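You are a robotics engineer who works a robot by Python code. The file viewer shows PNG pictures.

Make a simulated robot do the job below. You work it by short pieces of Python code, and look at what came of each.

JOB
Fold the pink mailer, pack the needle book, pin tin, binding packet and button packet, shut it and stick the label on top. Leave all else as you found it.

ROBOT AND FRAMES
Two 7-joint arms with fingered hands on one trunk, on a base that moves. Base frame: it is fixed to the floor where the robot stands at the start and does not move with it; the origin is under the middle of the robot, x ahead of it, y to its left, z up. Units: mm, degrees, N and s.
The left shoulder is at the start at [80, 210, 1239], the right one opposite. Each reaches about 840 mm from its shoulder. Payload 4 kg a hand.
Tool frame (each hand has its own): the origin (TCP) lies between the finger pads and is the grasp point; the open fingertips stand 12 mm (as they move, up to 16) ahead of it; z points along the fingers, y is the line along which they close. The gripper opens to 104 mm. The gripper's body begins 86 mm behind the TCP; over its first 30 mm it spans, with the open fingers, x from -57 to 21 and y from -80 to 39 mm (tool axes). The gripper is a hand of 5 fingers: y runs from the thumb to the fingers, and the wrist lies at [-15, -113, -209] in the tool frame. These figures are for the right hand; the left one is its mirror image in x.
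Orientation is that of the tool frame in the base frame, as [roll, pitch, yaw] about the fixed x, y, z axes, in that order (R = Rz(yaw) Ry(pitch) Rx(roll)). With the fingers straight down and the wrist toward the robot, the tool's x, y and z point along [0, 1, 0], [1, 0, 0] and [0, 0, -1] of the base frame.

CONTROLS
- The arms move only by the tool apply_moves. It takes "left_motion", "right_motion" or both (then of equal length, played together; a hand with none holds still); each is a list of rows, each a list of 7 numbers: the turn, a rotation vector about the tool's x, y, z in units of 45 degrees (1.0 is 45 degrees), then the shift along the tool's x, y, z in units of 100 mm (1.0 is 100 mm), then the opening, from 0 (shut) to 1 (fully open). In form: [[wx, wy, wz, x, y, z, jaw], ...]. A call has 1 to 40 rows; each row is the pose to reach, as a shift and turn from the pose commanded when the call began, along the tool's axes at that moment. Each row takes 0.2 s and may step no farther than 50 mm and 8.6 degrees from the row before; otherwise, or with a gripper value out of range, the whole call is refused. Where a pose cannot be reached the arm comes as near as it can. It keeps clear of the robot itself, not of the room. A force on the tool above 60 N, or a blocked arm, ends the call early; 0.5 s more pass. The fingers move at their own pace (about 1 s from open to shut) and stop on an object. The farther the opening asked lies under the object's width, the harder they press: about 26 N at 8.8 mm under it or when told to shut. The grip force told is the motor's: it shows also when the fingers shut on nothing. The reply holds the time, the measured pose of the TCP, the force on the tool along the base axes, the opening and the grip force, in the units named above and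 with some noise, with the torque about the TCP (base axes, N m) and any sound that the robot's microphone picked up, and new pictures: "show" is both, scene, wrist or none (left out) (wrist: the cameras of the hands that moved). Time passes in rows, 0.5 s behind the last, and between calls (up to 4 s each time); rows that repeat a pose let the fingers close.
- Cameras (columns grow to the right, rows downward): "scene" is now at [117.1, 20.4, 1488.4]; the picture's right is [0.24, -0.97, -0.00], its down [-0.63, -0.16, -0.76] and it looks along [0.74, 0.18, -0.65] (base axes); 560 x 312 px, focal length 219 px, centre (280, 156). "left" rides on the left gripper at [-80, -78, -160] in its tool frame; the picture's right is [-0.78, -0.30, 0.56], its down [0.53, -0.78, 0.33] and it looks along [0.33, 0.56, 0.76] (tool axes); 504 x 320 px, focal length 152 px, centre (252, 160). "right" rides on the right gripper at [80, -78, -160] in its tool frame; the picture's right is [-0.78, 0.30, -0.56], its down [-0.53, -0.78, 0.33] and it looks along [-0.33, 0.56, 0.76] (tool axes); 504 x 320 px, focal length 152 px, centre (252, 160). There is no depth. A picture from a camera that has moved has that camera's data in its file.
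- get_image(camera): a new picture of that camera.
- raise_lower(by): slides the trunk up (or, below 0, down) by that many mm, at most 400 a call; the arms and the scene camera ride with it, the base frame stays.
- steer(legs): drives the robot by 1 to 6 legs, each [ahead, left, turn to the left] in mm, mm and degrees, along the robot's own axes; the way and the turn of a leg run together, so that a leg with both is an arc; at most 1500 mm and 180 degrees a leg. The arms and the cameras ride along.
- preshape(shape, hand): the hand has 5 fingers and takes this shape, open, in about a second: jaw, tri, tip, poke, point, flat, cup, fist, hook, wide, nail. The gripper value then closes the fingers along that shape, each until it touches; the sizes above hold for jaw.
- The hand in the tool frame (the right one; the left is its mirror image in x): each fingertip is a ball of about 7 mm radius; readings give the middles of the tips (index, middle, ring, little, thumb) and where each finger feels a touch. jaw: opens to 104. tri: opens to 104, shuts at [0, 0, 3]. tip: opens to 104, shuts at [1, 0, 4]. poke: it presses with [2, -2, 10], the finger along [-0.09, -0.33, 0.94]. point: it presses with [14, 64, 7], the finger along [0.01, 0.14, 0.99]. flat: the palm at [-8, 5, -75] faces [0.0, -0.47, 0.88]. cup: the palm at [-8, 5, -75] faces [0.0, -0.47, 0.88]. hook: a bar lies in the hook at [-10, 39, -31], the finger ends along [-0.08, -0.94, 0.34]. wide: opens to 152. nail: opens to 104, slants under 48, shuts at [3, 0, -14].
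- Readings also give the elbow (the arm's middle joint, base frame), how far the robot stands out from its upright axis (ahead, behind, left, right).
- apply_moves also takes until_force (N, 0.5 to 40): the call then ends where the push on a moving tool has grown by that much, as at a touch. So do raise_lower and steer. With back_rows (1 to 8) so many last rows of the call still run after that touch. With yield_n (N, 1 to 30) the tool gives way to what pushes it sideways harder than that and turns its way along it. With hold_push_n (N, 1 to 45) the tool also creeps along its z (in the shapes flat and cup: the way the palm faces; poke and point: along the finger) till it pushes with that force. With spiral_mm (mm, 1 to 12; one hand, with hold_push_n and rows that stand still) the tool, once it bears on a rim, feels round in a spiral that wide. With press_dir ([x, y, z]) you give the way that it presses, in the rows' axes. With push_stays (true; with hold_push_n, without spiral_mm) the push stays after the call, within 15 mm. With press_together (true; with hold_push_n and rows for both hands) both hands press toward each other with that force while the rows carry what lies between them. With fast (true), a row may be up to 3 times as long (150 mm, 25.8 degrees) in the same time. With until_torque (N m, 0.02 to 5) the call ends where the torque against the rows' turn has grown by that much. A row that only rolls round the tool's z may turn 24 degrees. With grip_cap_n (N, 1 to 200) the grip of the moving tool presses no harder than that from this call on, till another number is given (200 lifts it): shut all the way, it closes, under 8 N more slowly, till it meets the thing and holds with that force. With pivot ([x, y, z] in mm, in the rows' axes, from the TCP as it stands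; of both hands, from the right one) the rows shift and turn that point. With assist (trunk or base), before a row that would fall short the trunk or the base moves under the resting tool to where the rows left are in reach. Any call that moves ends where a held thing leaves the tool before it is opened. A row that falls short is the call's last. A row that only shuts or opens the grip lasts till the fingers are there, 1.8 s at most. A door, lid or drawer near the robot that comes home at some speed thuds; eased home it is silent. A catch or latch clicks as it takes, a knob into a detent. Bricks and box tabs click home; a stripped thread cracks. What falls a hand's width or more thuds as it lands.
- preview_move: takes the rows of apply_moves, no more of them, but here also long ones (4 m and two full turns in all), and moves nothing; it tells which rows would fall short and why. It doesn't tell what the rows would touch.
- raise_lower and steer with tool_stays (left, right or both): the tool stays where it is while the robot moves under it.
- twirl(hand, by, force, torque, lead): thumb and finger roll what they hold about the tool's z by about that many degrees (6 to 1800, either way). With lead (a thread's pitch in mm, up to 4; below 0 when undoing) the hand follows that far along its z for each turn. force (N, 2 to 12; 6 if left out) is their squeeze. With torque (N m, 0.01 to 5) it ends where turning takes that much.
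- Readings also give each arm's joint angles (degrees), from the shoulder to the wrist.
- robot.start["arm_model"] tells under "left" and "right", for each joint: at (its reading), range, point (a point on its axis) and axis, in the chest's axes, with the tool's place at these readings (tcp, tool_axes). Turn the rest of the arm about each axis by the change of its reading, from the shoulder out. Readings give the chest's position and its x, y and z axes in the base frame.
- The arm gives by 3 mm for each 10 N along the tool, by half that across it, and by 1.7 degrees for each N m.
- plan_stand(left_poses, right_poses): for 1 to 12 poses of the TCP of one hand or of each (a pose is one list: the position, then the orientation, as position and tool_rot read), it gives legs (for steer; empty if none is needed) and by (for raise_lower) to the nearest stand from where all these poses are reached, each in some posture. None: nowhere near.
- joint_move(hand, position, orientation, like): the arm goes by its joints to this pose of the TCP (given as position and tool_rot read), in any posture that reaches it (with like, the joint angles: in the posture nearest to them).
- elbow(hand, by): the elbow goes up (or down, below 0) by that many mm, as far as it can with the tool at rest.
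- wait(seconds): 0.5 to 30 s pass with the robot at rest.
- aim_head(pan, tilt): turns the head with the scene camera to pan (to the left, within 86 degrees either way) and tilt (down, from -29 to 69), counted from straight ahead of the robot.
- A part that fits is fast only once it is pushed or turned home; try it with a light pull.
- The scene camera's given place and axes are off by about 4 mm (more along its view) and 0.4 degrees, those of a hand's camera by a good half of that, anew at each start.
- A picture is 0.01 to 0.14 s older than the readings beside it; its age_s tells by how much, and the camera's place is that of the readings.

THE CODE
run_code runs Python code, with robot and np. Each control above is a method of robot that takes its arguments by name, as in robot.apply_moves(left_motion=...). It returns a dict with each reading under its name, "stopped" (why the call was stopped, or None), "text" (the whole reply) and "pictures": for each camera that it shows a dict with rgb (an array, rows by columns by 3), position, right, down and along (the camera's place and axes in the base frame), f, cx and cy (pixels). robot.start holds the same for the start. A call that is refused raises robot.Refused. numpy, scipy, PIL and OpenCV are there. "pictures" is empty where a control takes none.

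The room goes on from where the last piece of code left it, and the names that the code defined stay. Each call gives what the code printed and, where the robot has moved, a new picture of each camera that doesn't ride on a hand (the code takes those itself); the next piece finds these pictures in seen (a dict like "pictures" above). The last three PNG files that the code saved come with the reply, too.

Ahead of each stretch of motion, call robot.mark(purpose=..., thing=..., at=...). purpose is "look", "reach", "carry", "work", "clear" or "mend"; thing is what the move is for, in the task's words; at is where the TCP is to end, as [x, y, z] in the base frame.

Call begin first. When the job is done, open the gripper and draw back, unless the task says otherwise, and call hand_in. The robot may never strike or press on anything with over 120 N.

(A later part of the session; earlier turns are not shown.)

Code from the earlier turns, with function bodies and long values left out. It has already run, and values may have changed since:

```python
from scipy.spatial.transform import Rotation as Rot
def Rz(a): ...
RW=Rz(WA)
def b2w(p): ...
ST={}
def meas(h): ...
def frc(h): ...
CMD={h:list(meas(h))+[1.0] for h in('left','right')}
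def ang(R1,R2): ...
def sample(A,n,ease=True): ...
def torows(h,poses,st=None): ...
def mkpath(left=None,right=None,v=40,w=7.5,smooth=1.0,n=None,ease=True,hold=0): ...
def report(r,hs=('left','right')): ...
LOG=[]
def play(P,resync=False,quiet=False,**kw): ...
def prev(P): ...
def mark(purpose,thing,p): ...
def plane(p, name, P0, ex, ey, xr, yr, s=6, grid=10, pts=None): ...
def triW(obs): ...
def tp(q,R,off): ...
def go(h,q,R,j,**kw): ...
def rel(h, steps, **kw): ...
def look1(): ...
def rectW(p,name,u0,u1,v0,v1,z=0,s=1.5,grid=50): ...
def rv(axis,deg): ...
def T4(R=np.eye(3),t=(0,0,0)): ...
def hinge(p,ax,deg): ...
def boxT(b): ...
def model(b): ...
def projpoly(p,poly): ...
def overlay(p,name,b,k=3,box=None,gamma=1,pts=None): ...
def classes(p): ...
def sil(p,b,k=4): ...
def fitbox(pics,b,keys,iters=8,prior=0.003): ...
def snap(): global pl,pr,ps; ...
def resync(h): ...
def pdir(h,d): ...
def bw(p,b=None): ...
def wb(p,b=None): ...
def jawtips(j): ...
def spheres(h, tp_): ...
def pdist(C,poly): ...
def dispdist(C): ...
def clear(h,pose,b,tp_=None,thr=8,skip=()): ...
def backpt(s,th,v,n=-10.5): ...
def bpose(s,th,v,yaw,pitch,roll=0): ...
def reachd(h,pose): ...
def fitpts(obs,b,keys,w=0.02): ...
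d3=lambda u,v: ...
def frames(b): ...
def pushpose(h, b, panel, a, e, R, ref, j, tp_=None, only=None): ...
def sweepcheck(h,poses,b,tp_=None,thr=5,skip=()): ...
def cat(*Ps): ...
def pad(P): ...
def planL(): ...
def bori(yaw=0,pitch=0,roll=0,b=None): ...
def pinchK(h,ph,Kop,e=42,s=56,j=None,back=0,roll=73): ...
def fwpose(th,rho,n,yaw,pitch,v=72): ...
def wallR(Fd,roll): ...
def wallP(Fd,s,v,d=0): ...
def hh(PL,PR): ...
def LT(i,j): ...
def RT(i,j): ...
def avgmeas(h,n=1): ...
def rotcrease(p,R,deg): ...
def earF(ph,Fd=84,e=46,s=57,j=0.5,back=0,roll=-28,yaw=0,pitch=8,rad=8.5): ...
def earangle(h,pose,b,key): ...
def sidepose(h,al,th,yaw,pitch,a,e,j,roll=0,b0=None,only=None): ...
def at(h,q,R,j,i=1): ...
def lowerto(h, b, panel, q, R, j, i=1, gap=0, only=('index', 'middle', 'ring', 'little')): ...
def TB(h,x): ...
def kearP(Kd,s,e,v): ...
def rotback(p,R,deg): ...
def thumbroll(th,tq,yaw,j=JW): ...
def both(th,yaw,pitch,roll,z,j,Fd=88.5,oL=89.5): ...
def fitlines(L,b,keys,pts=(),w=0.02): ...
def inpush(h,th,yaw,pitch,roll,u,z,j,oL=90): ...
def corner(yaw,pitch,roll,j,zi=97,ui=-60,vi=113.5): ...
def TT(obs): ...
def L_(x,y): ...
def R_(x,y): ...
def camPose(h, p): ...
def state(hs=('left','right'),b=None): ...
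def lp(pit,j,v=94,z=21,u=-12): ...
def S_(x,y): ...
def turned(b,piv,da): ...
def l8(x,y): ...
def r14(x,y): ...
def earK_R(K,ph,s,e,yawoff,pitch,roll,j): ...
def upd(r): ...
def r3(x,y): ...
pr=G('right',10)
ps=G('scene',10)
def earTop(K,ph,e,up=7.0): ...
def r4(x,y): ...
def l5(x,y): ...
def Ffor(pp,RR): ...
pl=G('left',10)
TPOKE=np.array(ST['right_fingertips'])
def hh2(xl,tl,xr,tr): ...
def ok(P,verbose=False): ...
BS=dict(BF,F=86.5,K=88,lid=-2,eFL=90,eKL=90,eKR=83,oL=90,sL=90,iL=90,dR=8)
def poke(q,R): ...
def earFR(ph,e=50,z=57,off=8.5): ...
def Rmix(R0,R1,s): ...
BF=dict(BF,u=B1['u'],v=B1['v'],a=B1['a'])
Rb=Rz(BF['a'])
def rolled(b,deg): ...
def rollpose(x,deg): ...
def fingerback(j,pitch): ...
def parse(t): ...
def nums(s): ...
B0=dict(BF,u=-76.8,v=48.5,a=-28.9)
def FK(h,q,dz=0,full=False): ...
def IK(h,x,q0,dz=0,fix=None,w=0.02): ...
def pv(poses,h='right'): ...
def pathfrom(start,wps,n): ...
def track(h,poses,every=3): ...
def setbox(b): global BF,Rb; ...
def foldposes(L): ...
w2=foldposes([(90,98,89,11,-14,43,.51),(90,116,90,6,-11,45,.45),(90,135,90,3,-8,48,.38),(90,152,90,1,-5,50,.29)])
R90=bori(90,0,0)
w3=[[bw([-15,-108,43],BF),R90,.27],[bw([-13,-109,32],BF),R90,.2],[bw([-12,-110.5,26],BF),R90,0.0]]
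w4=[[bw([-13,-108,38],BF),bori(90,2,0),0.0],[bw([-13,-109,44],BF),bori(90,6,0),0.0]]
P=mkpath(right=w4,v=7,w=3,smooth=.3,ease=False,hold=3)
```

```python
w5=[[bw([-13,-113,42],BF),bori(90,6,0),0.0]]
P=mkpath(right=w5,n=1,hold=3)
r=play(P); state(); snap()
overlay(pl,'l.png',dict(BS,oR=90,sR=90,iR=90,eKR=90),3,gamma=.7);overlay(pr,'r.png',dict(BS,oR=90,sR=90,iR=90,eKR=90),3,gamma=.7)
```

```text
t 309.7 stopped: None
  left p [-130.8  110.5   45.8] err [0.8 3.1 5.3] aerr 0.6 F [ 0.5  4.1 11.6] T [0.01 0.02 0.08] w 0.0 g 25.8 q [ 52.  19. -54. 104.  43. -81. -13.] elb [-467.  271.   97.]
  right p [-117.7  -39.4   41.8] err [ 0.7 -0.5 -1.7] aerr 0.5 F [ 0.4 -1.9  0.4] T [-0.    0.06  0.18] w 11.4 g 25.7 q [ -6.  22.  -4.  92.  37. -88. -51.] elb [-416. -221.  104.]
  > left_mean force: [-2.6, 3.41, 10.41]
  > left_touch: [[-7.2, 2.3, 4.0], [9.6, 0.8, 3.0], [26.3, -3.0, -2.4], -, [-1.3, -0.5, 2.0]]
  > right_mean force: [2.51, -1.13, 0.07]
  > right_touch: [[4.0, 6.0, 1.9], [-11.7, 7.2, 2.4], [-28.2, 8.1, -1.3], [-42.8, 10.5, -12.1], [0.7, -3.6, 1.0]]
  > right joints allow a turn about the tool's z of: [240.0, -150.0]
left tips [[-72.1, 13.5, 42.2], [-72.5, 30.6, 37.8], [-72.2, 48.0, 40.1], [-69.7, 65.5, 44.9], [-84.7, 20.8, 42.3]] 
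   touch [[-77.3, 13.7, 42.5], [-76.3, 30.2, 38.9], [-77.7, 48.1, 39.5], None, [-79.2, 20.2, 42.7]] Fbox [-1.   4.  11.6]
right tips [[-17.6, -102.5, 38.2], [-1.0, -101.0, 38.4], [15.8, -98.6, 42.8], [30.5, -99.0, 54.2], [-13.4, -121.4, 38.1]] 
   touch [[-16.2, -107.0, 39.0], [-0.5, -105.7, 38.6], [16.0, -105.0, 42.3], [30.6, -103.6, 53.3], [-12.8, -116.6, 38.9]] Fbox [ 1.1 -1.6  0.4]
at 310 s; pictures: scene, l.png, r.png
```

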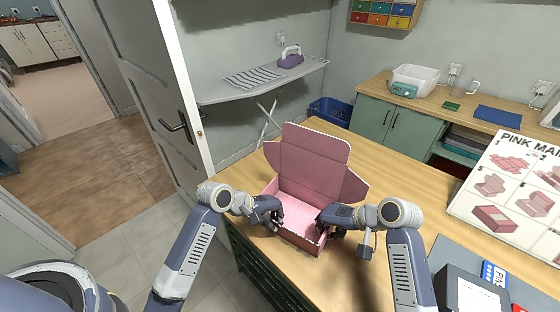

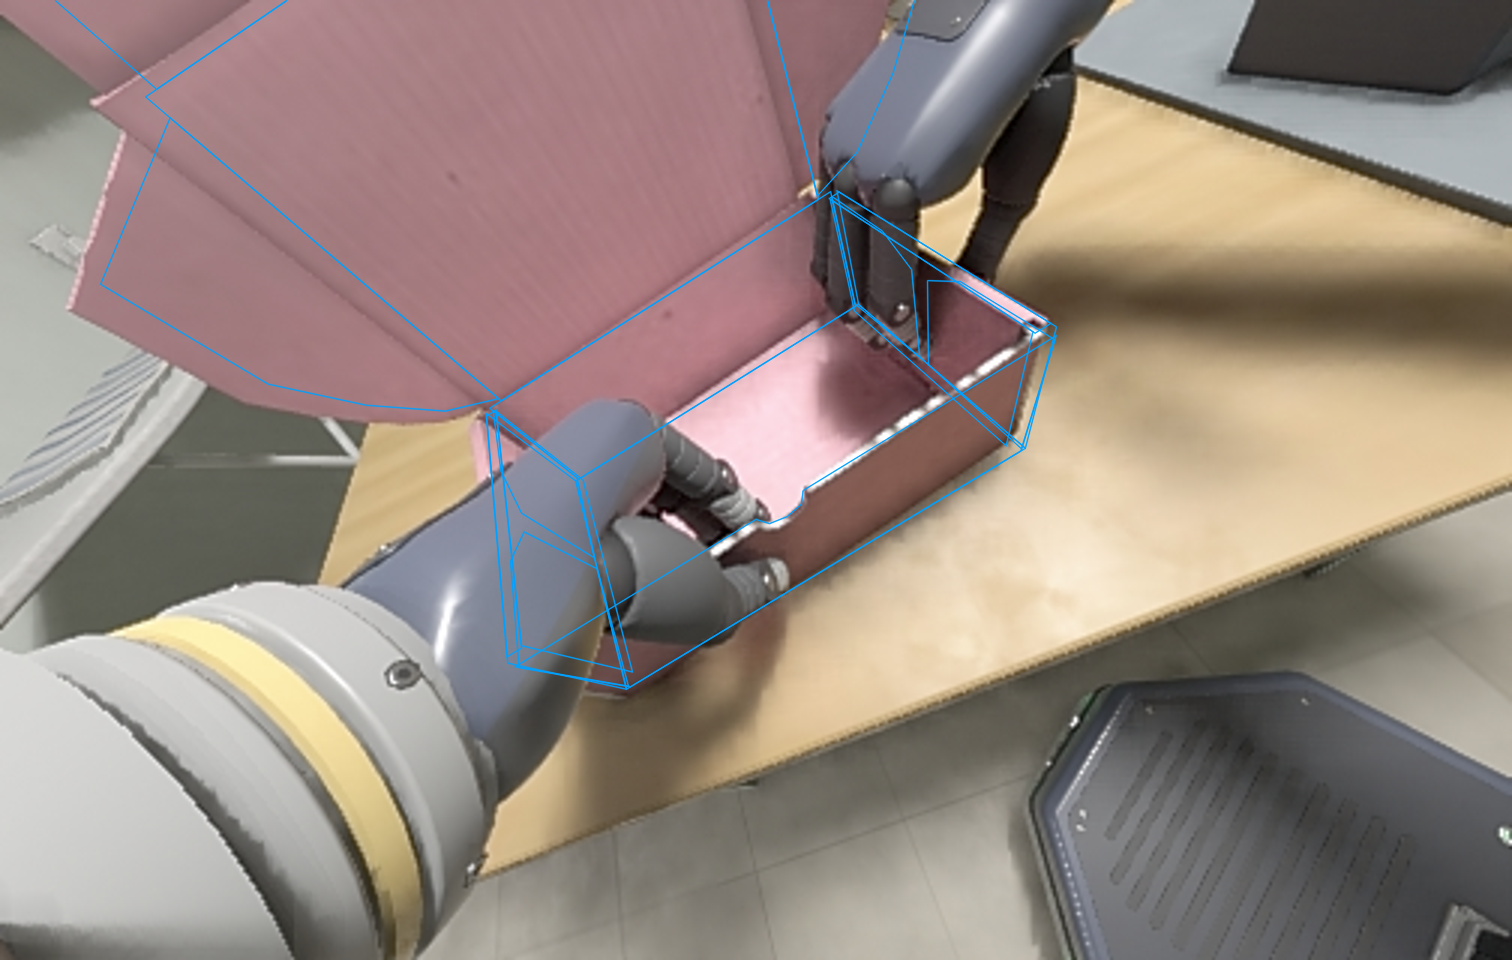

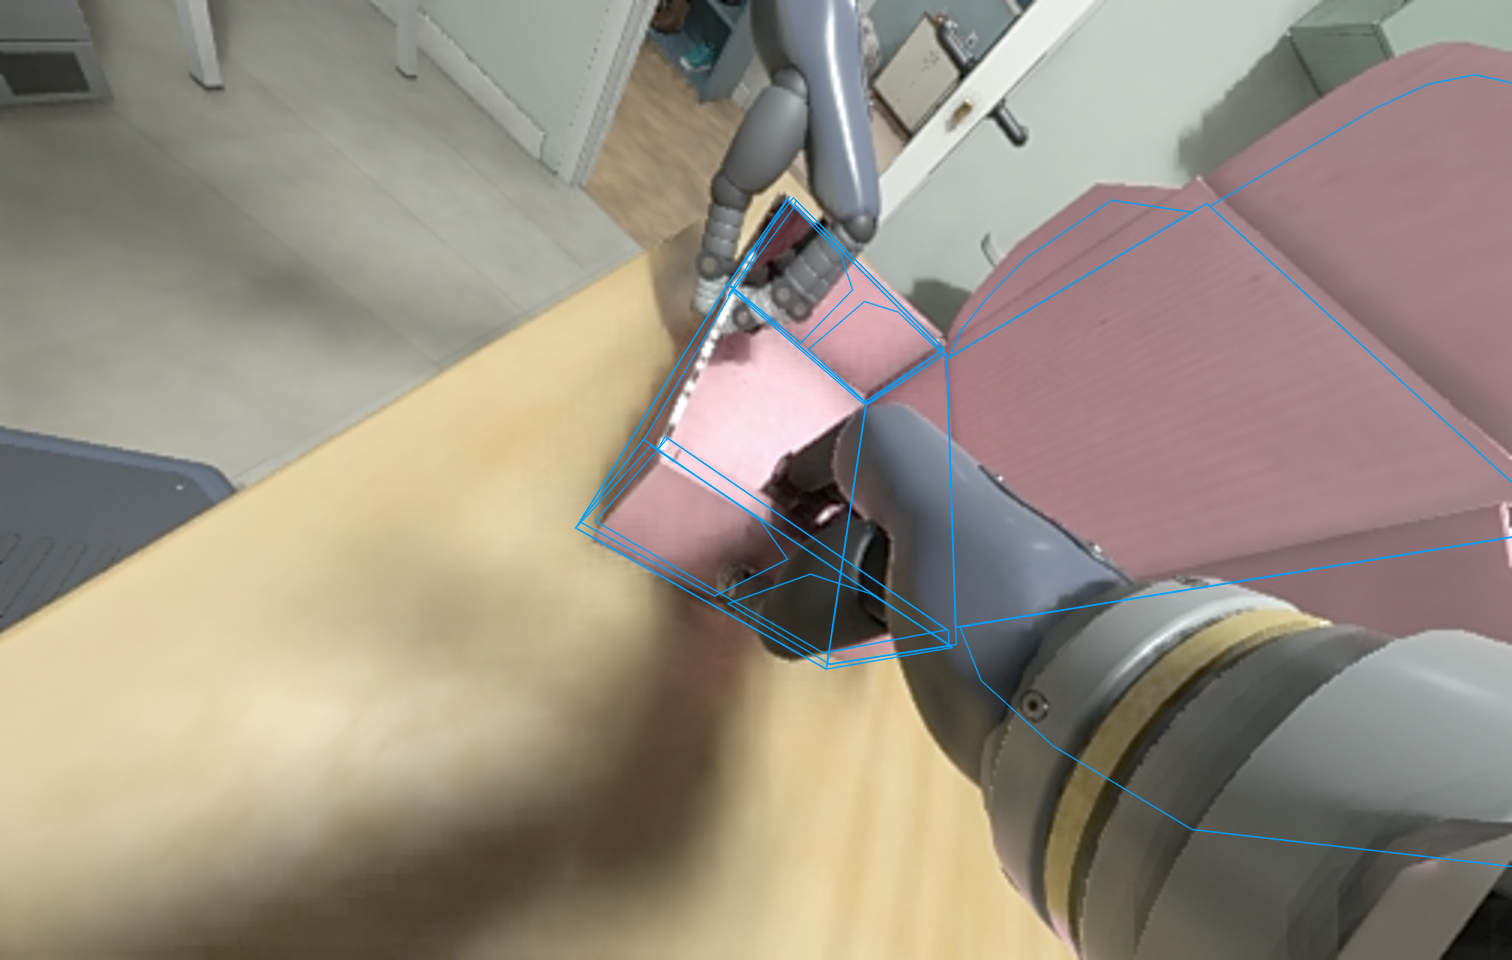

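```python
snap()
overlay(pl,'l.png',None,7,(230,30,400,190),gamma=.7);overlay(pr,'r.png',None,7,(180,50,340,230),gamma=.7);overlay(ps,'s.png',None,7,(245,110,390,275),gamma=.9)
```

```text
at 310 s; pictures: l.png, r.png, s.png
```

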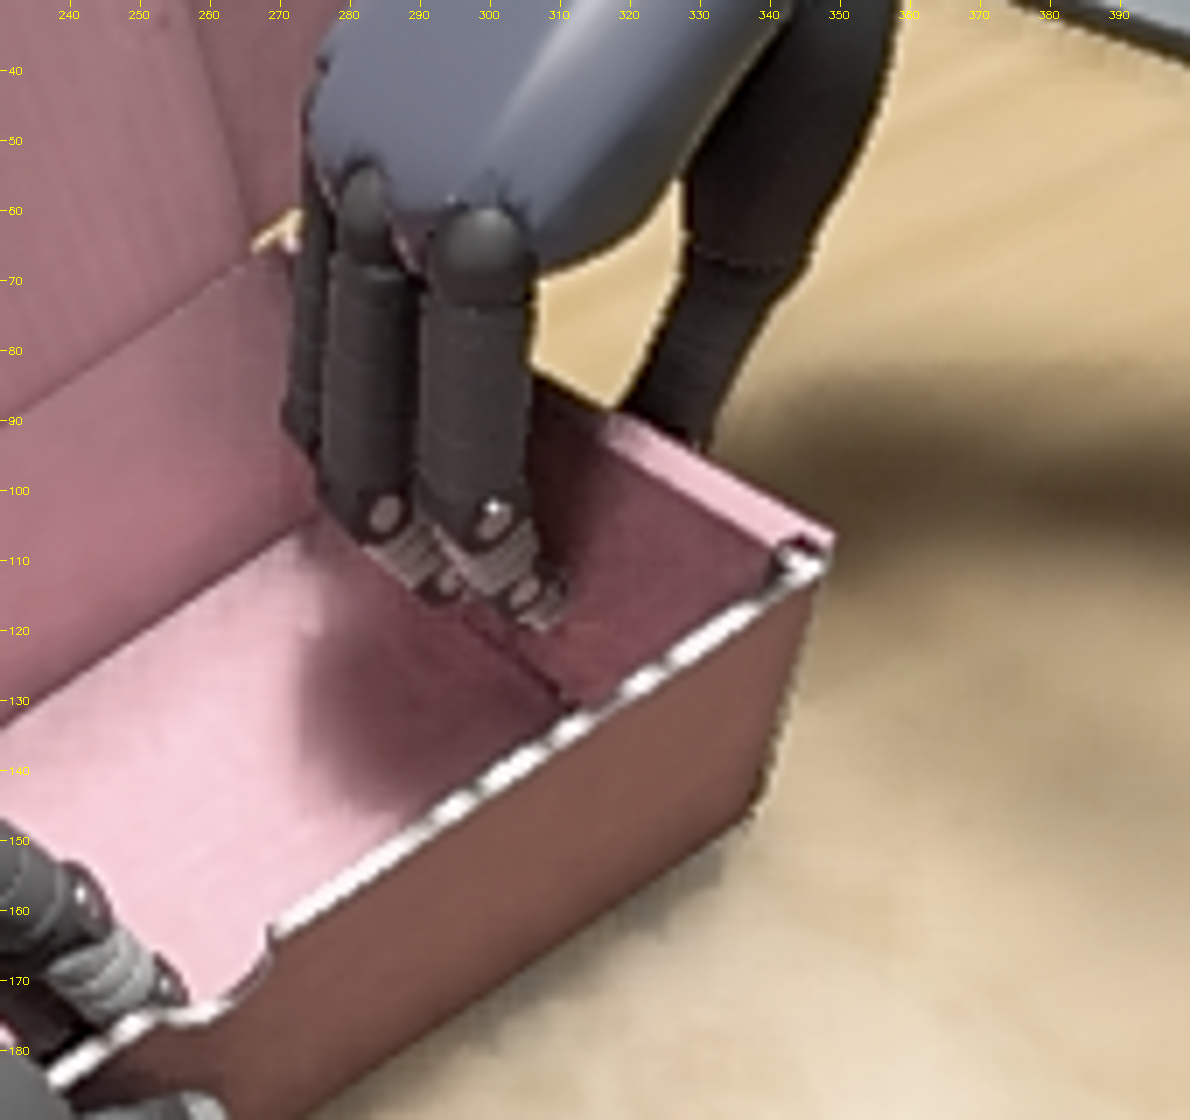

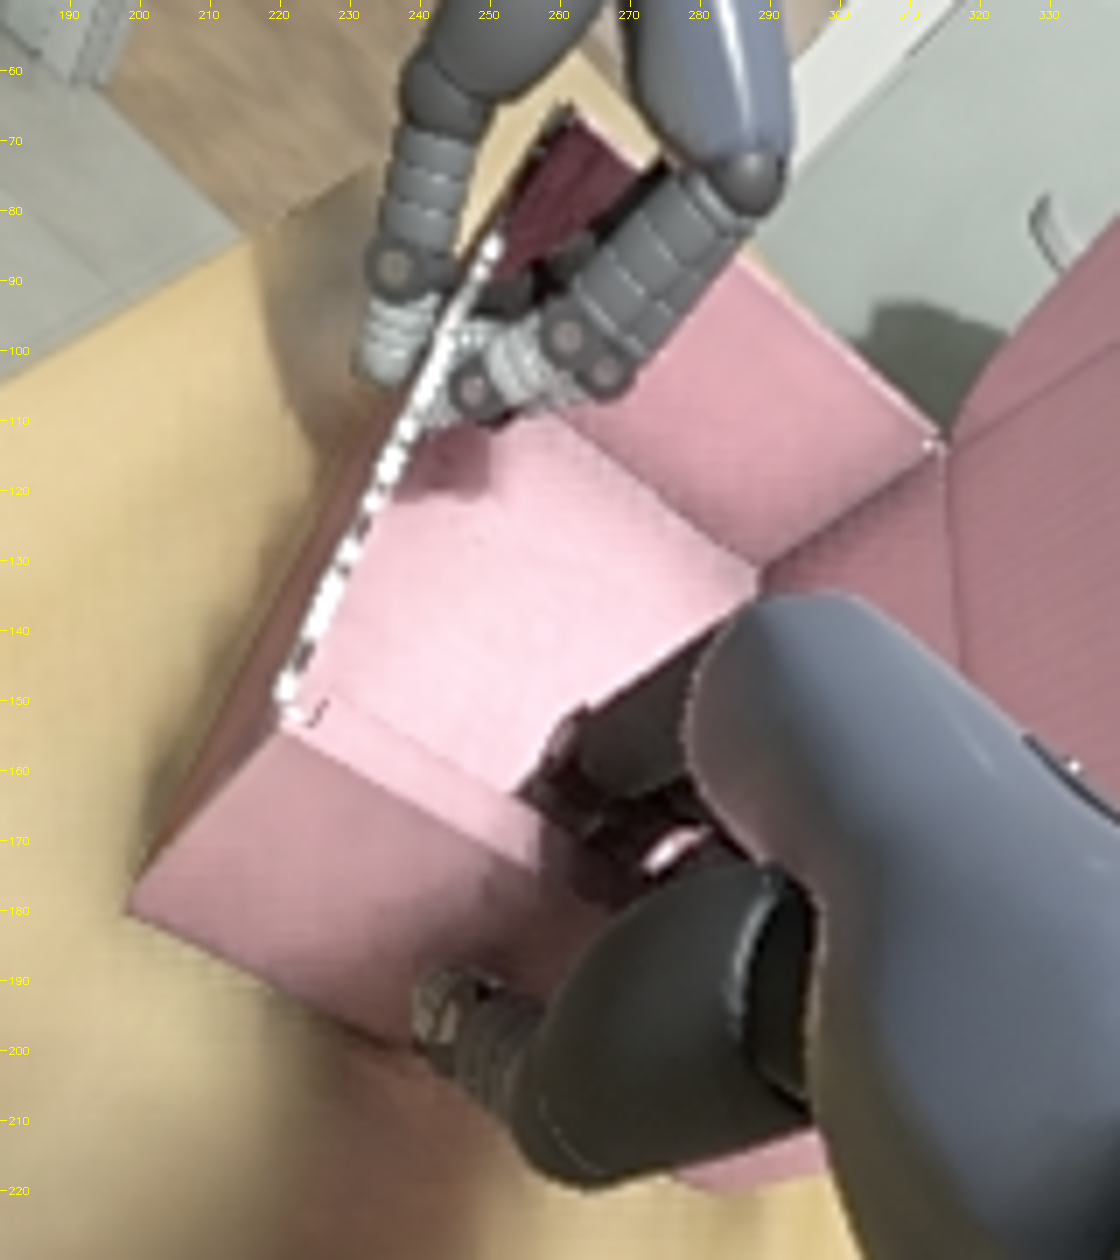

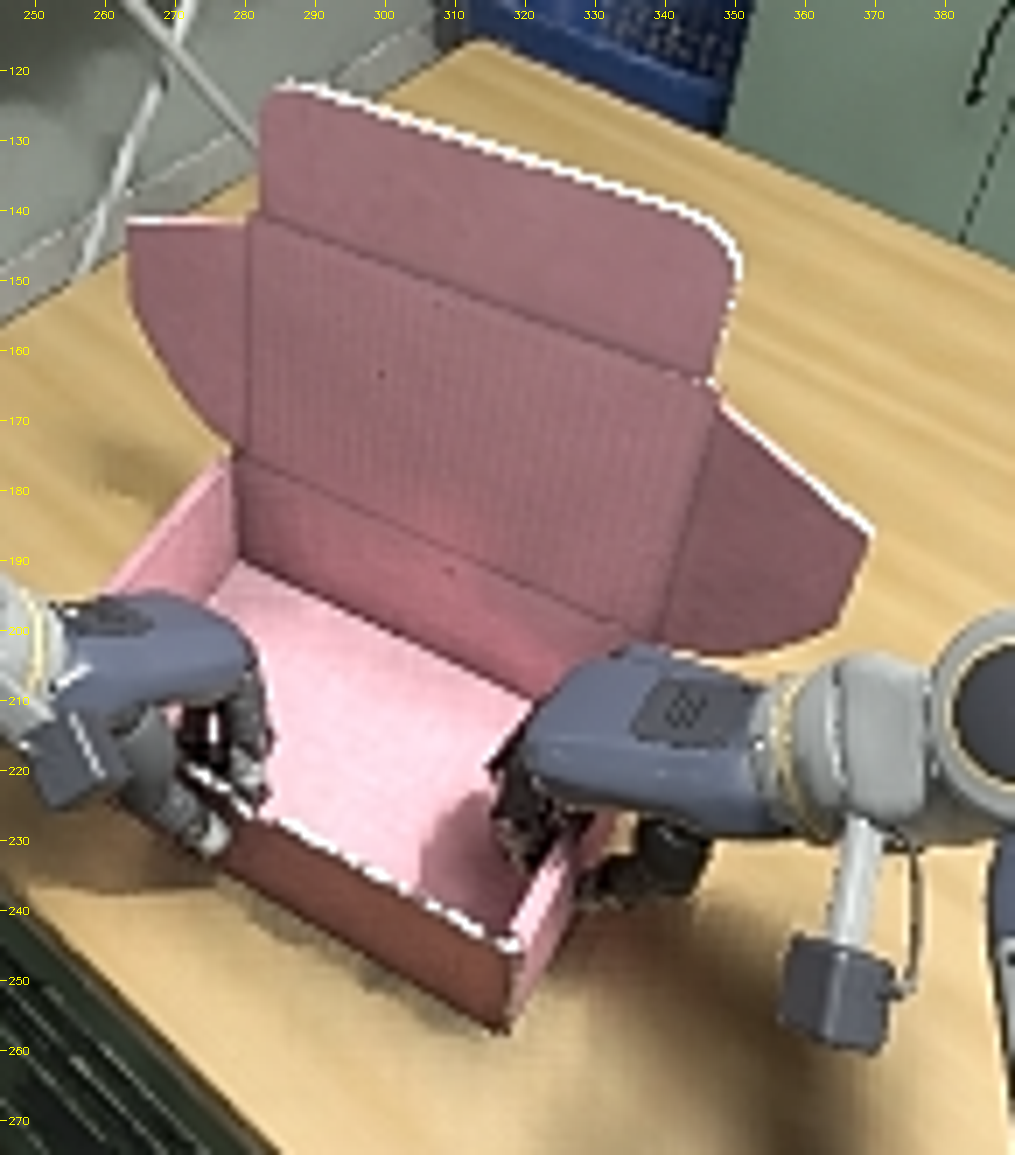

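```python
obs=[(ps,'front',8,(318.3,245)),(ps,'bottom',0,(317.5,257)),(ps,'dR',2,(369.8,186)),(ps,'dL',2,(263.2,141.7)),(ps,'back',2,(278,175)),
     (pl,'bottom',0,(337,146)),(pl,'front',8,(347,111)),(pl,'oR',3,(349,106.5)),(pl,'lid',0,(266,65.5)),(pl,'front',7,(269,163.5)),
     (pr,'bottom',0,(198.5,179.5)),(pr,'front',8,(220.5,151)),(pr,'front',2,(260,65.5)),(pr,'back',2,(315,113.5))]
b=dict(BS,oR=90,sR=80,iR=100,eKR=90)
B2=fitpts(obs,b,['u','v','a','F','K','lid'])
B3=fitpts(obs,B2,['u','v','z','rx','ry','a','F','K','lid'])
print(wb(model(B3)['bottom'],B2).round(1))
state(b=B2)
```

```text
{'u': -62.6, 'v': 65.2, 'a': -17.8, 'F': 86.5, 'K': 87.4, 'lid': 0.8} res [ 0.6  0.5 -0.1  1.   0.4  0.2  0.2  0.1  0.7  0.1  0.4 -0.4  0.4 -2.3
 -3.2 -1.5 -0.3  2.1 -1.2 -0.5 -1.  -0.5  0.1 -1.8 -0.  -2.7 -0.9  0.6]
{'u': -61.4, 'v': 63.8, 'z': 1.9, 'rx': -0.4, 'ry': -2.3, 'a': -18.1, 'F': 88.5, 'K': 87.5, 'lid': -0.9} res [ 0.7  0.7  0.2  1.1  0.5  0.1 -0.3 -0.1  0.7 -0.2  0.  -0.3 -0.3 -1.2
 -1.8  0.8  0.1 -0.2 -1.  -0.1 -1.   0.7 -0.4 -0.4 -0.5 -0.5 -0.2 -0.2]
[[ -75.4 -117.6   -2. ]
 [  77.4 -118.3    4.2]
 [  78.6  115.7    2.7]
 [ -74.3  116.4   -3.4]]
left tips [[-73.0, 13.5, 42.2], [-72.3, 30.6, 37.8], [-71.0, 48.0, 40.1], [-67.5, 65.2, 44.9], [-85.0, 21.5, 42.3]] 
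   touch [[-78.1, 14.0, 42.5], [-76.2, 30.4, 38.9], [-76.6, 48.3, 39.5], None, [-79.6, 20.6, 42.7]] Fbox [-0.7  4.1 11.6]
right tips [[-25.3, -105.5, 38.2], [-8.7, -105.0, 38.4], [8.2, -103.5, 42.8], [22.9, -104.8, 54.2], [-22.2, -124.6, 38.1]] 
   touch [[-24.2, -110.1, 39.0], [-8.4, -109.7, 38.6], [8.1, -110.0, 42.3], [22.8, -109.4, 53.3], [-21.4, -119.9, 38.9]] Fbox [ 1.  -1.7  0.4]
at 310 s; pictures: none, as the robot has not moved
```

```python
setbox(B3); BS.update(F=88.5,K=88,lid=-1,oR=90,sR=90,iR=90,eKR=90,eFR=90)
TPOKEL=TPOKE*[-1,1,1]
def pokeL(q,R): return [bw(q,BF)-R@TPOKEL[0],R,1.0]
xr=[*meas('right'),0.0]; tr_=np.array(ST['right_fingertips'])
print(wb(xr[0],BF))
for o in [(-27,29,-15),(-20,29,-15),(-30,25,-20),(-15,25,-25)]:
    x=pokeL([-60,-109,88],bori(*o)); print(o,hh2(x,TPOKE,xr,tr_),clear('left',x,BS,TPOKE,10),round(reachd('left',x)),pv([[CMD['left'][0]+[0,0,60],CMD['left'][1],.3],x],'left'))
```

```text
[ -21.52073134 -115.56268842   40.3       ]
(-27, 29, -15) (4, 'middle', 'palm') {'indextip>eFR': 6, 'indextip>oR': 4, 'indextip>sR': 2, 'indextip>iR': 2} 305 every row is in reach
(-20, 29, -15) (7, 'middle', 'palm') {'indextip>eFR': 6, 'indextip>oR': 4, 'indextip>sR': 2, 'indextip>iR': 2} 290 every row is in reach
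(-30, 25, -20) (0, 'middle', 'palm') {'indextip>eFR': 6, 'indextip>oR': 4, 'indextip>sR': 2, 'indextip>iR': 2} 322 every row is in reach
(-15, 25, -25) (8, 'index', 'palm') {'indextip>eFR': 6, 'indextip>oR': 4, 'indextip>sR': 2, 'indextip>iR': 2} 295 every row is in reach
at 310 s; pictures: scene
```

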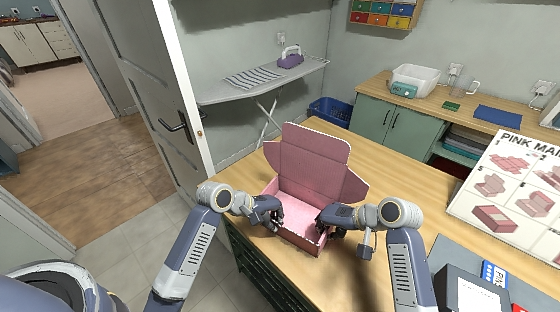

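```python
xr2=[xr[0]+[0,0,-2],bori(90,6,0),0.0]
res=[]
for y in (-35,-25,-15,-5,5):
  for p_ in (28,35,42):
    for r_ in (-12,-20,-28,-36):
      x=pokeL([-63,-109,88],bori(y,p_,r_)); d=hh2(x,TPOKE,xr2,tr_); c={k:v for k,v in clear('left',x,BS,TPOKE,7).items() if 'indextip' not in k}
      fd=x[1]@np.array([.09,-.33,.94]); res.append((d[0],y,p_,r_,d[1:],round(np.degrees(np.arccos(-fd[2]))),c,round(reachd('left',x))))
for t in sorted(res,key=lambda t:-t[0])[:28]: print(t)
```

```text
(23, 5, 42, -36, ('index', 'palm'), 37, {}, 300)
(22, -5, 42, -36, ('index', 'palm'), 37, {}, 301)
(22, 5, 42, -28, ('index', 'palm'), 31, {}, 295)
(21, -5, 42, -28, ('index', 'palm'), 31, {}, 295)
(21, 5, 35, -36, ('index', 'palm'), 34, {}, 286)
(21, 5, 42, -12, ('index', 'palm'), 23, {}, 292)
(21, 5, 42, -20, ('index', 'palm'), 27, {}, 293)
(20, -15, 42, -12, ('index', 'palm'), 23, {}, 292)
(20, -5, 42, -12, ('index', 'palm'), 23, {}, 287)
(20, -5, 42, -20, ('index', 'palm'), 27, {}, 290)
(19, -25, 42, -12, ('middle', 'palm'), 23, {}, 307)
(19, -15, 42, -20, ('index', 'palm'), 27, {}, 298)
(19, -15, 42, -28, ('index', 'palm'), 31, {}, 305)
(19, -15, 42, -36, ('index', 'palm'), 37, {}, 313)
(19, 5, 35, -28, ('index', 'palm'), 27, {}, 280)
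(18, -25, 42, -20, ('index', 'palm'), 27, {}, 314)
(18, -5, 35, -28, ('index', 'palm'), 27, {}, 284)
(18, -5, 35, -36, ('index', 'palm'), 34, {}, 292)
(18, 5, 28, -36, ('index', 'palm'), 32, {}, 277)
(18, 5, 35, -12, ('index', 'palm'), 17, {}, 277)
(18, 5, 35, -20, ('index', 'palm'), 21, {}, 278)
(17, -25, 42, -28, ('index', 'palm'), 31, {}, 323)
(17, -25, 42, -36, ('index', 'palm'), 37, {}, 332)
(17, -5, 35, -12, ('index', 'palm'), 17, {}, 274)
(17, -5, 35, -20, ('index', 'palm'), 21, {}, 278)
(16, -15, 35, -12, ('middle', 'palm'), 17, {}, 281)
(16, -15, 35, -20, ('index', 'palm'), 21, {}, 288)
(16, -15, 35, -28, ('index', 'palm'), 27, {}, 297)
at 310 s; pictures: none, as the robot has not moved
```

```python
RpL=bori(-22,37,-16)
xa=pokeL([-84,-82,108],RpL)
p0,R0=meas('left')
wl=[[p0+[0,0,2],CMD['left'][1],.28],[p0+[0,0,48],CMD['left'][1],.3],[bw([-86,-15,112],BF),Rmix(CMD['left'][1],RpL,.45),.2],[xa[0],RpL,.15]]
Pl=mkpath(left=wl,v=32,smooth=.6); n=len(Pl['left'])
xr2=[CMD['right'][0]+[0,0,-4],bori(90,5,0),0.0]
Pr=mkpath(right=[xr2],n=3)
P={'left':Pl['left'],'right':Pr['right']+[Pr['right'][-1]]*(n-3)}
print(n,[hh2(x,jawtips(x[2]),xr2,tr_)[0] for x in P['left']],hh2(xa,TPOKE,xr2,tr_))
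sweepcheck('left',P['left'][2:],BS,None,6); track('left',P['left']+[pokeL([-63,-109,88],RpL)],2)
print(ok(P))
```

```text
9 [91, 88, 88, 82, 69, 56, 41, 32, 29] (38, 'indextip', 'palm')
left 7 rows; near: {}
   0 [ 51.  19. -54. 103.  43. -80. -13.] 0.0 elb [-466.  273.  100.]
   2 [ 49.  25. -52. 106.  46. -84.  -7.] 0.0 elb [-446.  290.  109.]
   4 [ 53.  16. -52. 114.  46. -80. -12.] 0.0 elb [-479.  258.   95.]
   6 [ 55.  -5. -49. 119.  46. -72. -31.] 0.0 elb [-543.  170.   89.]
   8 [ 53. -18. -44. 118.  52. -65. -49.] 0.0 elb [-585.  115.  107.]
   9 [ 52. -18. -50. 113.  49. -57. -49.] 0.0 elb [-586.  118.  106.]
True
at 310 s; pictures: scene
```

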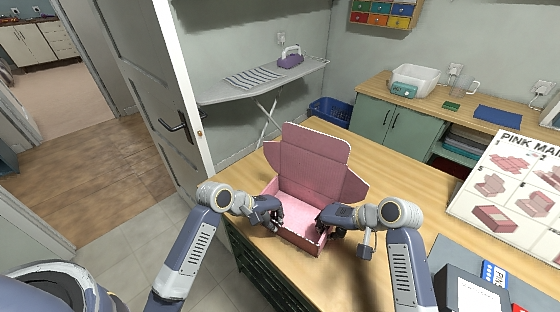

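```python
first=[[p0+[0,0,-1],CMD['left'][1],.28]]
P={'left':first+[[x[0]+([0,0,0]),x[1],max(x[2],.28) if i<3 else x[2]] for i,x in enumerate(Pl['left'])],'right':[CMD['right']]+P['right']}
P['left'][1][0]=p0+[0,0,4]
if ok(P):
    mark('reach','top of the right wall of the pink mailer',xa[0])
    r=play(P)
    if not r['stopped']:
        r=robot.preshape(shape='poke',hand='left'); upd(r); LOG.append(r['text']); CMD['left'][2]=1.0; report(r)
    state(); snap()
    overlay(pl,'l.png',BS,3,gamma=.7);overlay(pr,'r.png',BS,3,gamma=.7)
```

```text
t 312.2 stopped: None
  left p [-170.8   17.3  110.4] err [-1.   0.2  0.3] aerr 0.4 F [-1.4  0.3 -0.9] T [ 0.   -0.04  0.02] w 15.2 g 0.1 q [ 58. -21. -47. 119.  51. -68. -51.] elb [-584.   98.  110.]
  right p [-115.3  -39.5   40.9] err [ 3.1 -0.5  1.4] aerr 0.4 F [-0.5 -0.9  4.5] T [ 0.06 -0.01  0.08] w 10.6 g 25.7 q [ -5.  23.  -5.  90.  38. -90. -54.] elb [-410. -221.  104.]
  > right_touch: [[7.4, 7.2, 2.8], [-9.3, 6.7, 3.4], [-26.6, 6.3, -2.3], [-42.9, 6.7, -12.8], [1.4, -1.3, 1.1]]
  > left joints allow a turn about the tool's z of: [310.0, -10.0]
  > right joints allow a turn about the tool's z of: [120.0, -150.0]
t 313.8 stopped: None
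  left p [-171.2   17.2  110.2] err [-1.4  0.2  0.1] aerr 0.4 F [0.3 0.5 0.2] T [0. 0. 0.] w 0.0 g 0.1 q [ 58. -21. -47. 119.  51. -68. -51.] elb [-584.   98.  110.]
  right p [-115.3  -39.5   41. ] err [ 3.1 -0.5  1.5] aerr 0.4 F [-0.3 -1.2  4.7] T [0.02 0.01 0.05] w 10.7 g 26.2 q [ -5.  23.  -5.  90.  38. -90. -54.] elb [-410. -221.  104.]
  > right_touch: [[7.1, 6.6, 4.1], [-9.3, 6.8, 2.9], [-27.0, 7.4, -1.4], [-42.3, 7.2, -12.0], [1.8, -2.3, 1.1]]
left tips [[-83.8, -83.6, 108.5], [-108.7, -51.9, 137.0], [-110.5, -33.4, 135.9], [-110.0, -18.2, 135.3], [-111.3, -72.9, 141.5]] 
   touch [None, None, None, None, None] Fbox [0.2 0.6 0.2]
right tips [[-25.8, -103.3, 37.2], [-8.1, -102.3, 37.5], [7.9, -102.0, 41.2], [23.4, -103.3, 53.1], [-22.5, -121.2, 38.5]] 
   touch [[-26.3, -107.9, 36.1], [-9.9, -107.8, 37.2], [7.8, -107.6, 41.4], [23.1, -108.7, 51.9], [-21.0, -117.1, 38.2]] Fbox [ 0.1 -1.3  4.7]
at 314 s; pictures: scene, l.png, r.png
```

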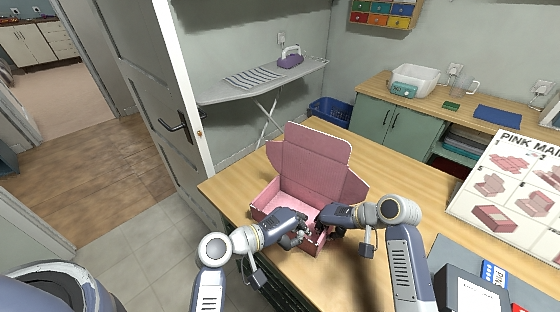

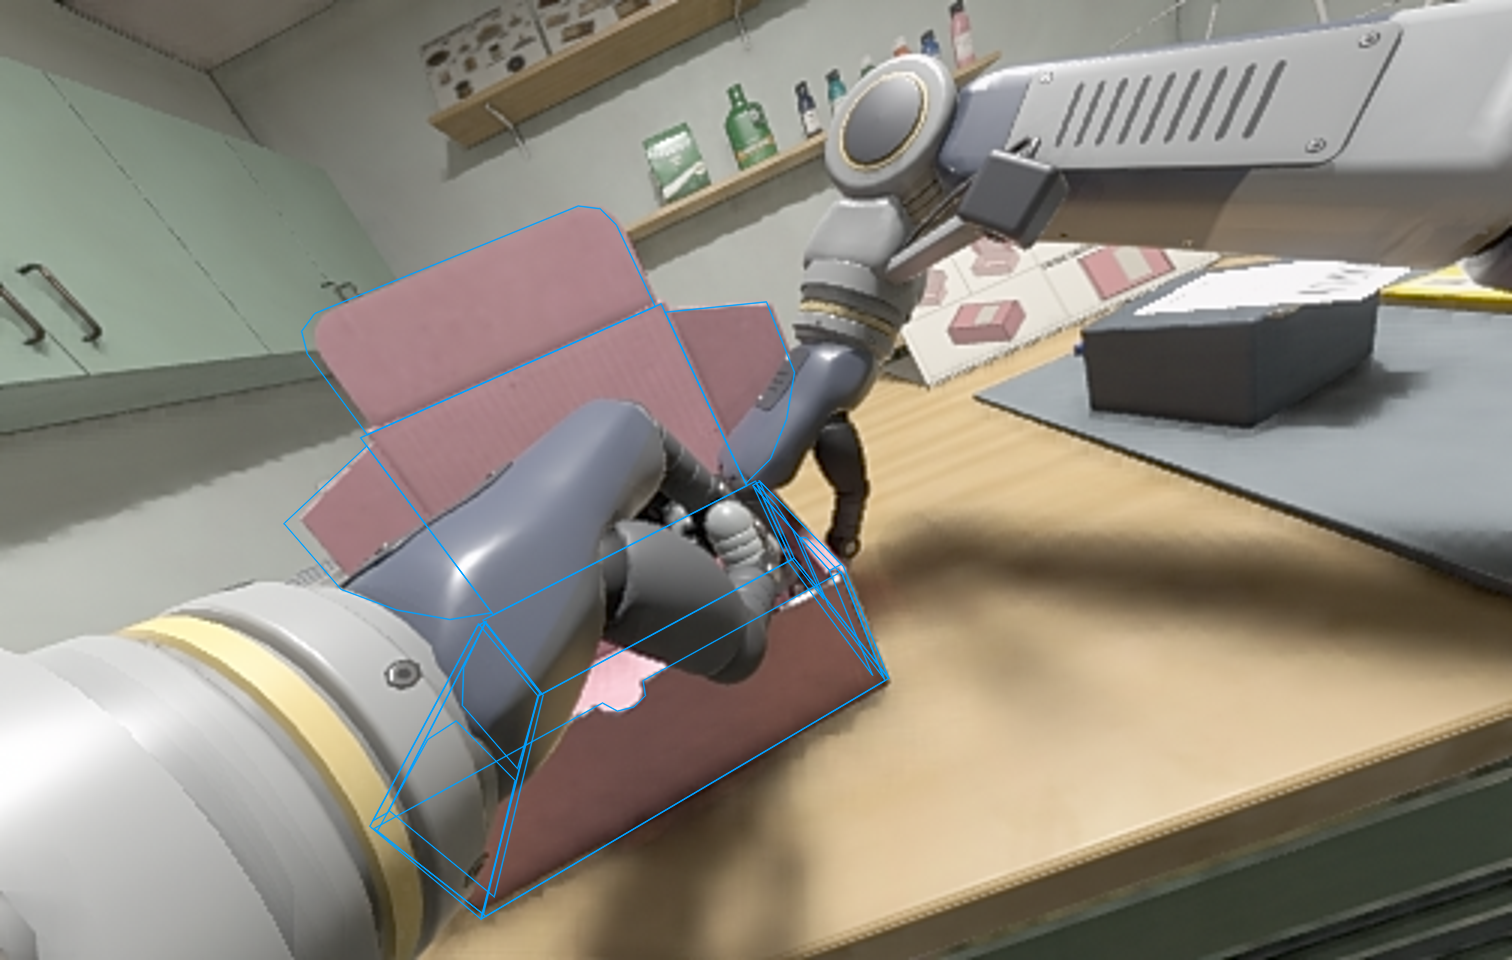

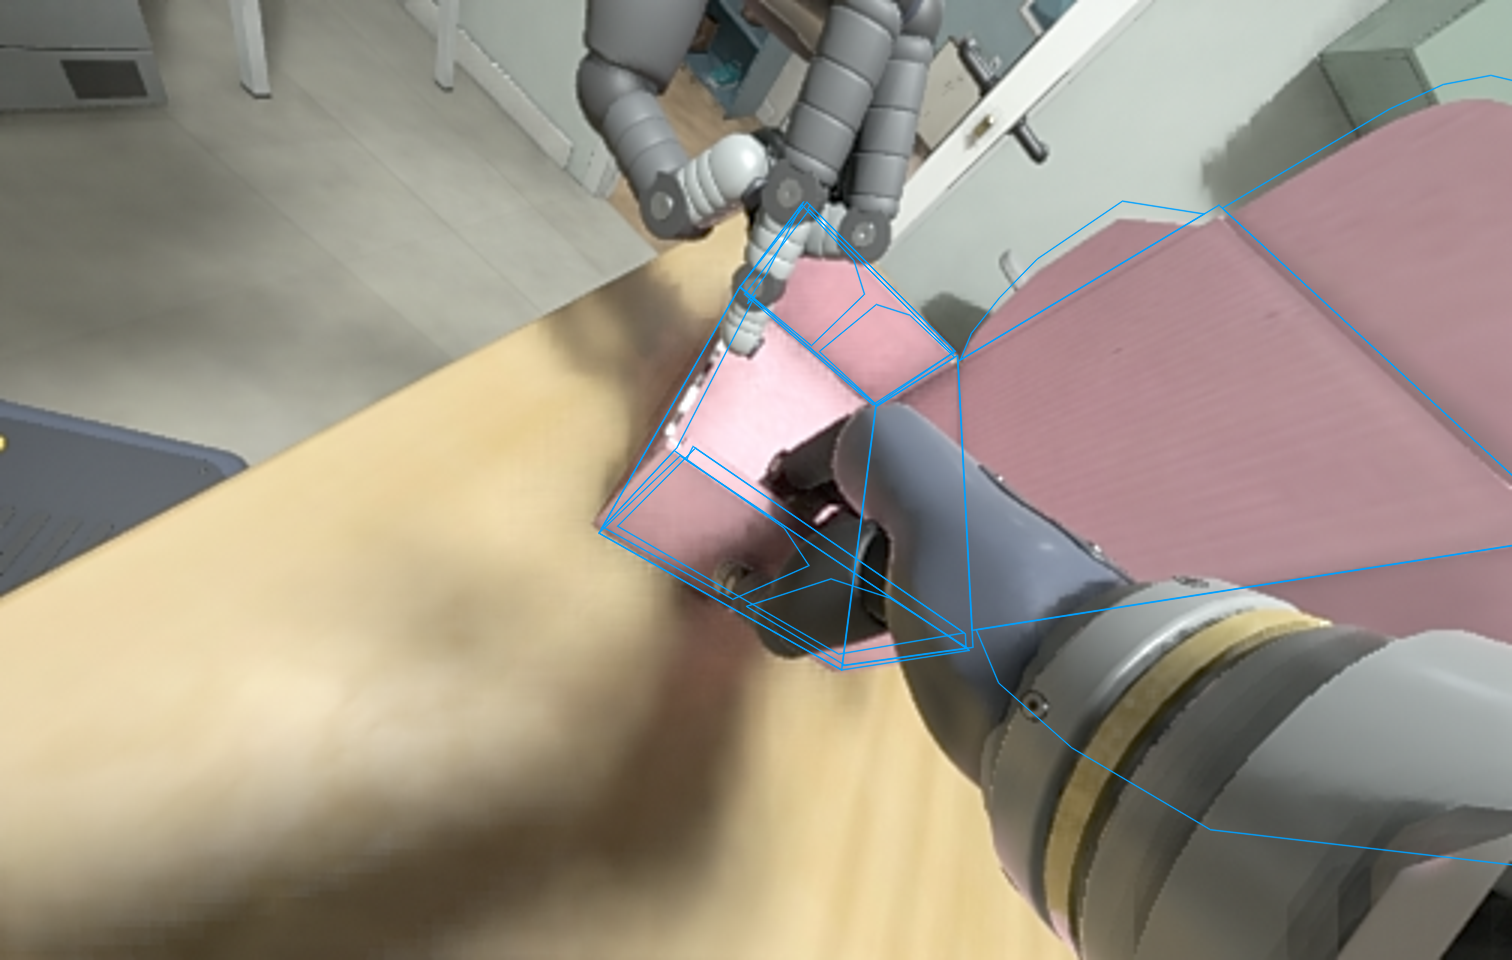

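```python
for t in LOG:
    d=parse(t)
    if 274<float(d['time'])<281:
        p=b2w(nums(d['right_position'])[:3]); R=RW.T@Rot.from_euler('xyz',nums(d['right_tool_rot'])[:3],degrees=True).as_matrix()
        F=Rz(-B0['a'])@RW.T@nums(d['right_force'])[:3]
        tip=wb(p+R@nums(d['right_fingertips'])[:3],B0)
        tc=wb(p+R@nums(d['right_touch'])[:3],B0).round(1) if 'right_touch' in d else None
        pL=b2w(nums(d['left_position'])[:3]); RL=RW.T@Rot.from_euler('xyz',nums(d['left_tool_rot'])[:3],degrees=True).as_matrix()
        lt=nums(d['left_touch']).reshape(-1,3)
        print(d['time'],'tip',tip.round(1),'touch',tc,'F',F.round(1),'| pinch',wb(pL+lt@RL.T,B0)[[0,-1]].round(1).tolist(),d['left_width'],d['left_grasp_force'],d.get('heard',''))
overlay(pl,'l.png',BS,10,(240,160,310,235),gamma=.7);overlay(pr,'r.png',BS,10,(190,110,290,200),gamma=.7)
```

```text
274.3 tip [-61.6  94.8 107. ] touch None F [ 0.4 -0.8  0.7] | pinch [[-17.1, 108.2, 9.7], [-10.8, 118.5, 13.7]] 9.7 25.8 
275.8 tip [-61.1 111.5  97.6] touch None F [-0.4 -0.4 -0.3] | pinch [[-16.2, 108.3, 9.1], [-10.9, 118.9, 13.2]] 9.7 25.7 
278.0 tip [-59.6 115.2  86.6] touch [-57.  112.9  81.1] F [0.7 1.3 2.1] | pinch [[-13.2, 108.3, 8.2], [-7.3, 119.3, 12.8]] 8.8 25.7 
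278.7 tip [-59.  114.5  85.7] touch [-56.7 112.3  80.5] F [1.4 2.5 3.9] | pinch [[-13.6, 106.6, 7.3], [-7.5, 118.4, 14.7]] 9.1 10.6 
280.2 tip [-63.1 107.9  84.1] touch [-57.7 110.7  80.7] F [-6.6 -2.8 31.3] | pinch [[-14.6, 106.8, 6.5], [-6.1, 119.0, 13.5]] 10.3 7.9 click, click
at 314 s; pictures: l.png, r.png
```

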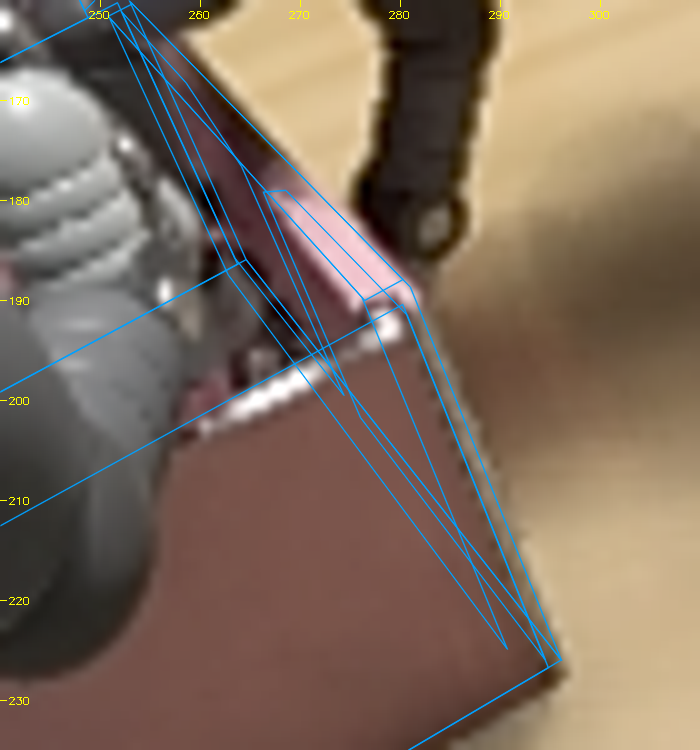

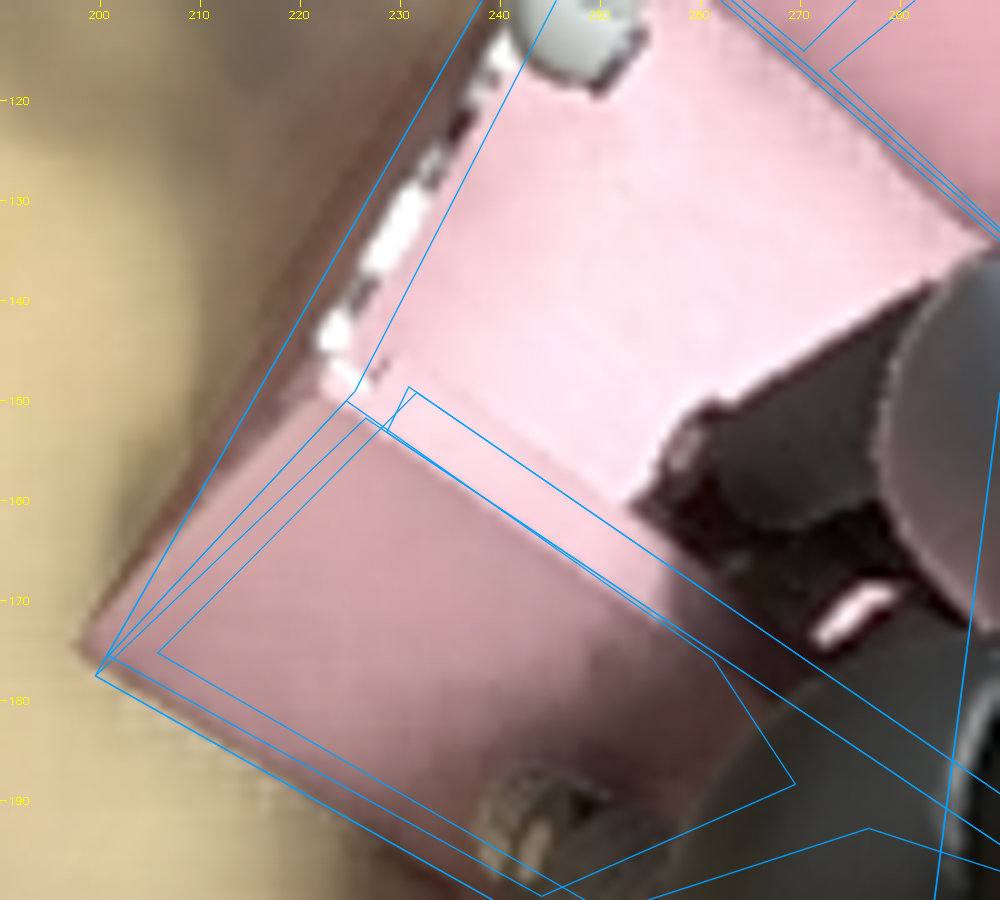

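```python
wl=[pokeL([-68,-102,102],RpL),pokeL([-60,-110,96],RpL)]
P=mkpath(left=wl,v=20,smooth=.5,ease=False)
if ok(P):
    mark('work','tabs of the right wall of the pink mailer',pokeL([-60,-110,86],RpL)[0])
    r=play(P,quiet=True)
    r=play(mkpath(left=[pokeL([-60,-110,80],RpL)],n=4,ease=False),until_force=3); state()
```

```text
t 316.8 stopped: stopped in row 4 (left hand): the force on the tool changed by as much as was asked; the commanded pose now lies on the row's line, as far along as the tool got
  left p [-157.3  -16.7   89.1] err [0.1 0.1 0.6] aerr 0.0 F [ 1.1 -0.5  3. ] T [-0.02  0.02  0.  ] w 0.0 g 0.1 q [ 56. -20. -52. 113.  49. -59. -51.] elb [-584.  106.  109.]
  right p [-115.9  -39.5   40.9] err [ 2.6 -0.5  1.4] aerr 0.6 F [-0.5  0.5  1.2] T [0.03 0.02 0.04] w 11.2 g 26.1 q [ -5.  23.  -5.  90.  38. -90. -54.] elb [-410. -221.  104.]
  > left_touch: [[0.0, -3.2, 7.7], -, -, -, -]
  > right_touch: [[6.0, 6.7, 2.7], [-10.6, 7.0, 2.2], [-26.1, 6.7, -0.5], [-42.5, 7.0, -11.1], [1.9, -2.0, 0.8]]
  > left joints allow a turn about the tool's z of: [310.0, -10.0]
  > stopped in row 4 (left hand): the force on the tool changed by as much as was asked; the commanded pose now lies on the row's line, as far along as the tool got
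left tips [[-64.5, -109.1, 86.1], [-87.3, -77.3, 119.2], [-89.3, -58.6, 119.1], [-88.6, -45.6, 118.1], [-90.1, -94.3, 118.8]] 
   touch [[-65.1, -109.0, 79.8], None, None, None, None] Fbox [ 1.2 -0.1  3. ]
right tips [[-25.6, -103.5, 38.0], [-8.5, -102.7, 37.6], [7.5, -103.4, 41.6], [22.9, -103.3, 52.9], [-21.5, -122.2, 37.5]] 
   touch [[-25.8, -108.2, 37.4], [-9.2, -107.8, 37.8], [6.3, -108.3, 40.3], [22.8, -108.8, 50.8], [-21.6, -117.0, 38.4]] Fbox [-0.6  0.3  1.2]
at 317 s; pictures: scene
```

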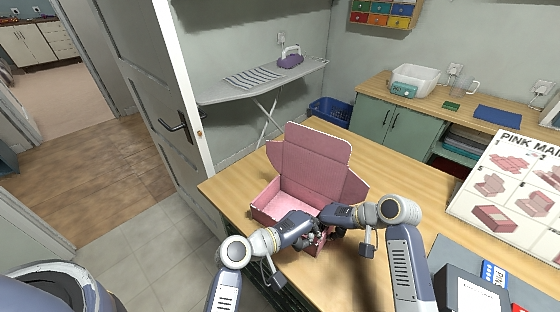

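```python
c=CMD['left']
P=mkpath(left=[[c[0]+Rb@np.array([5,-1,-23.]),RpL,1.0]],right=[[CMD['right'][0],CMD['right'][1],0.0]],n=6,ease=False,hold=2)
r=play(P,grip_cap_n=11); state(); snap()
overlay(pl,'l.png',None,10,(240,160,310,235),gamma=.7);overlay(pr,'r.png',None,10,(190,110,290,200),gamma=.7)
```

```text
t 318.9 stopped: None
  left p [-156.4  -16.1   84.2] err [-3.5  3.1 18.7] aerr 1.7 F [-6.2  3.7 35.4] T [-0.17 -0.06 -0.03] w 0.0 g 0.1 q [ 56. -20. -51. 111.  52. -57. -54.] elb [-587.  106.  109.]
  right p [-119.   -38.8   41.4] err [-0.6  0.2  1.9] aerr 0.3 F [ 3.9  0.8 -0.5] T [-0.04 -0.    0.09] w 11.2 g 11.0 q [ -5.  23.  -5.  90.  38. -90. -54.] elb [-407. -217.  103.]
  > left_mean force: [-8.17, -1.53, 35.55]
  > left_touch: [[-1.8, 0.5, 7.7], -, -, -, -]
  > right_mean force: [2.05, 1.85, -0.19]
  > right_touch: [[6.2, 6.7, 2.7], [-11.1, 5.8, 4.0], [-26.4, 6.3, -0.8], [-43.3, 6.5, -11.8], [1.2, -3.3, 1.9]]
  > left joints allow a turn about the tool's z of: [310.0, -10.0]
  > right joints allow a turn about the tool's z of: [240.0, -150.0]
  > heard: click, click
left tips [[-62.9, -109.3, 81.7], [-87.7, -76.3, 113.3], [-89.9, -57.5, 112.8], [-89.3, -44.5, 111.6], [-90.4, -93.3, 113.0]] 
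   touch [[-62.0, -110.5, 77.7], None, None, None, None] Fbox [-7.   1.6 35.4]
right tips [[-29.1, -102.9, 37.5], [-11.7, -103.0, 38.0], [4.0, -103.4, 41.1], [20.5, -104.3, 52.5], [-24.4, -122.2, 37.0]] 
   touch [[-29.2, -108.4, 37.8], [-11.9, -109.2, 36.4], [3.4, -109.1, 41.2], [20.4, -109.8, 52.1], [-24.2, -118.5, 37.7]] Fbox [ 3.4  1.9 -0.5]
at 319 s; pictures: scene, l.png, r.png
```

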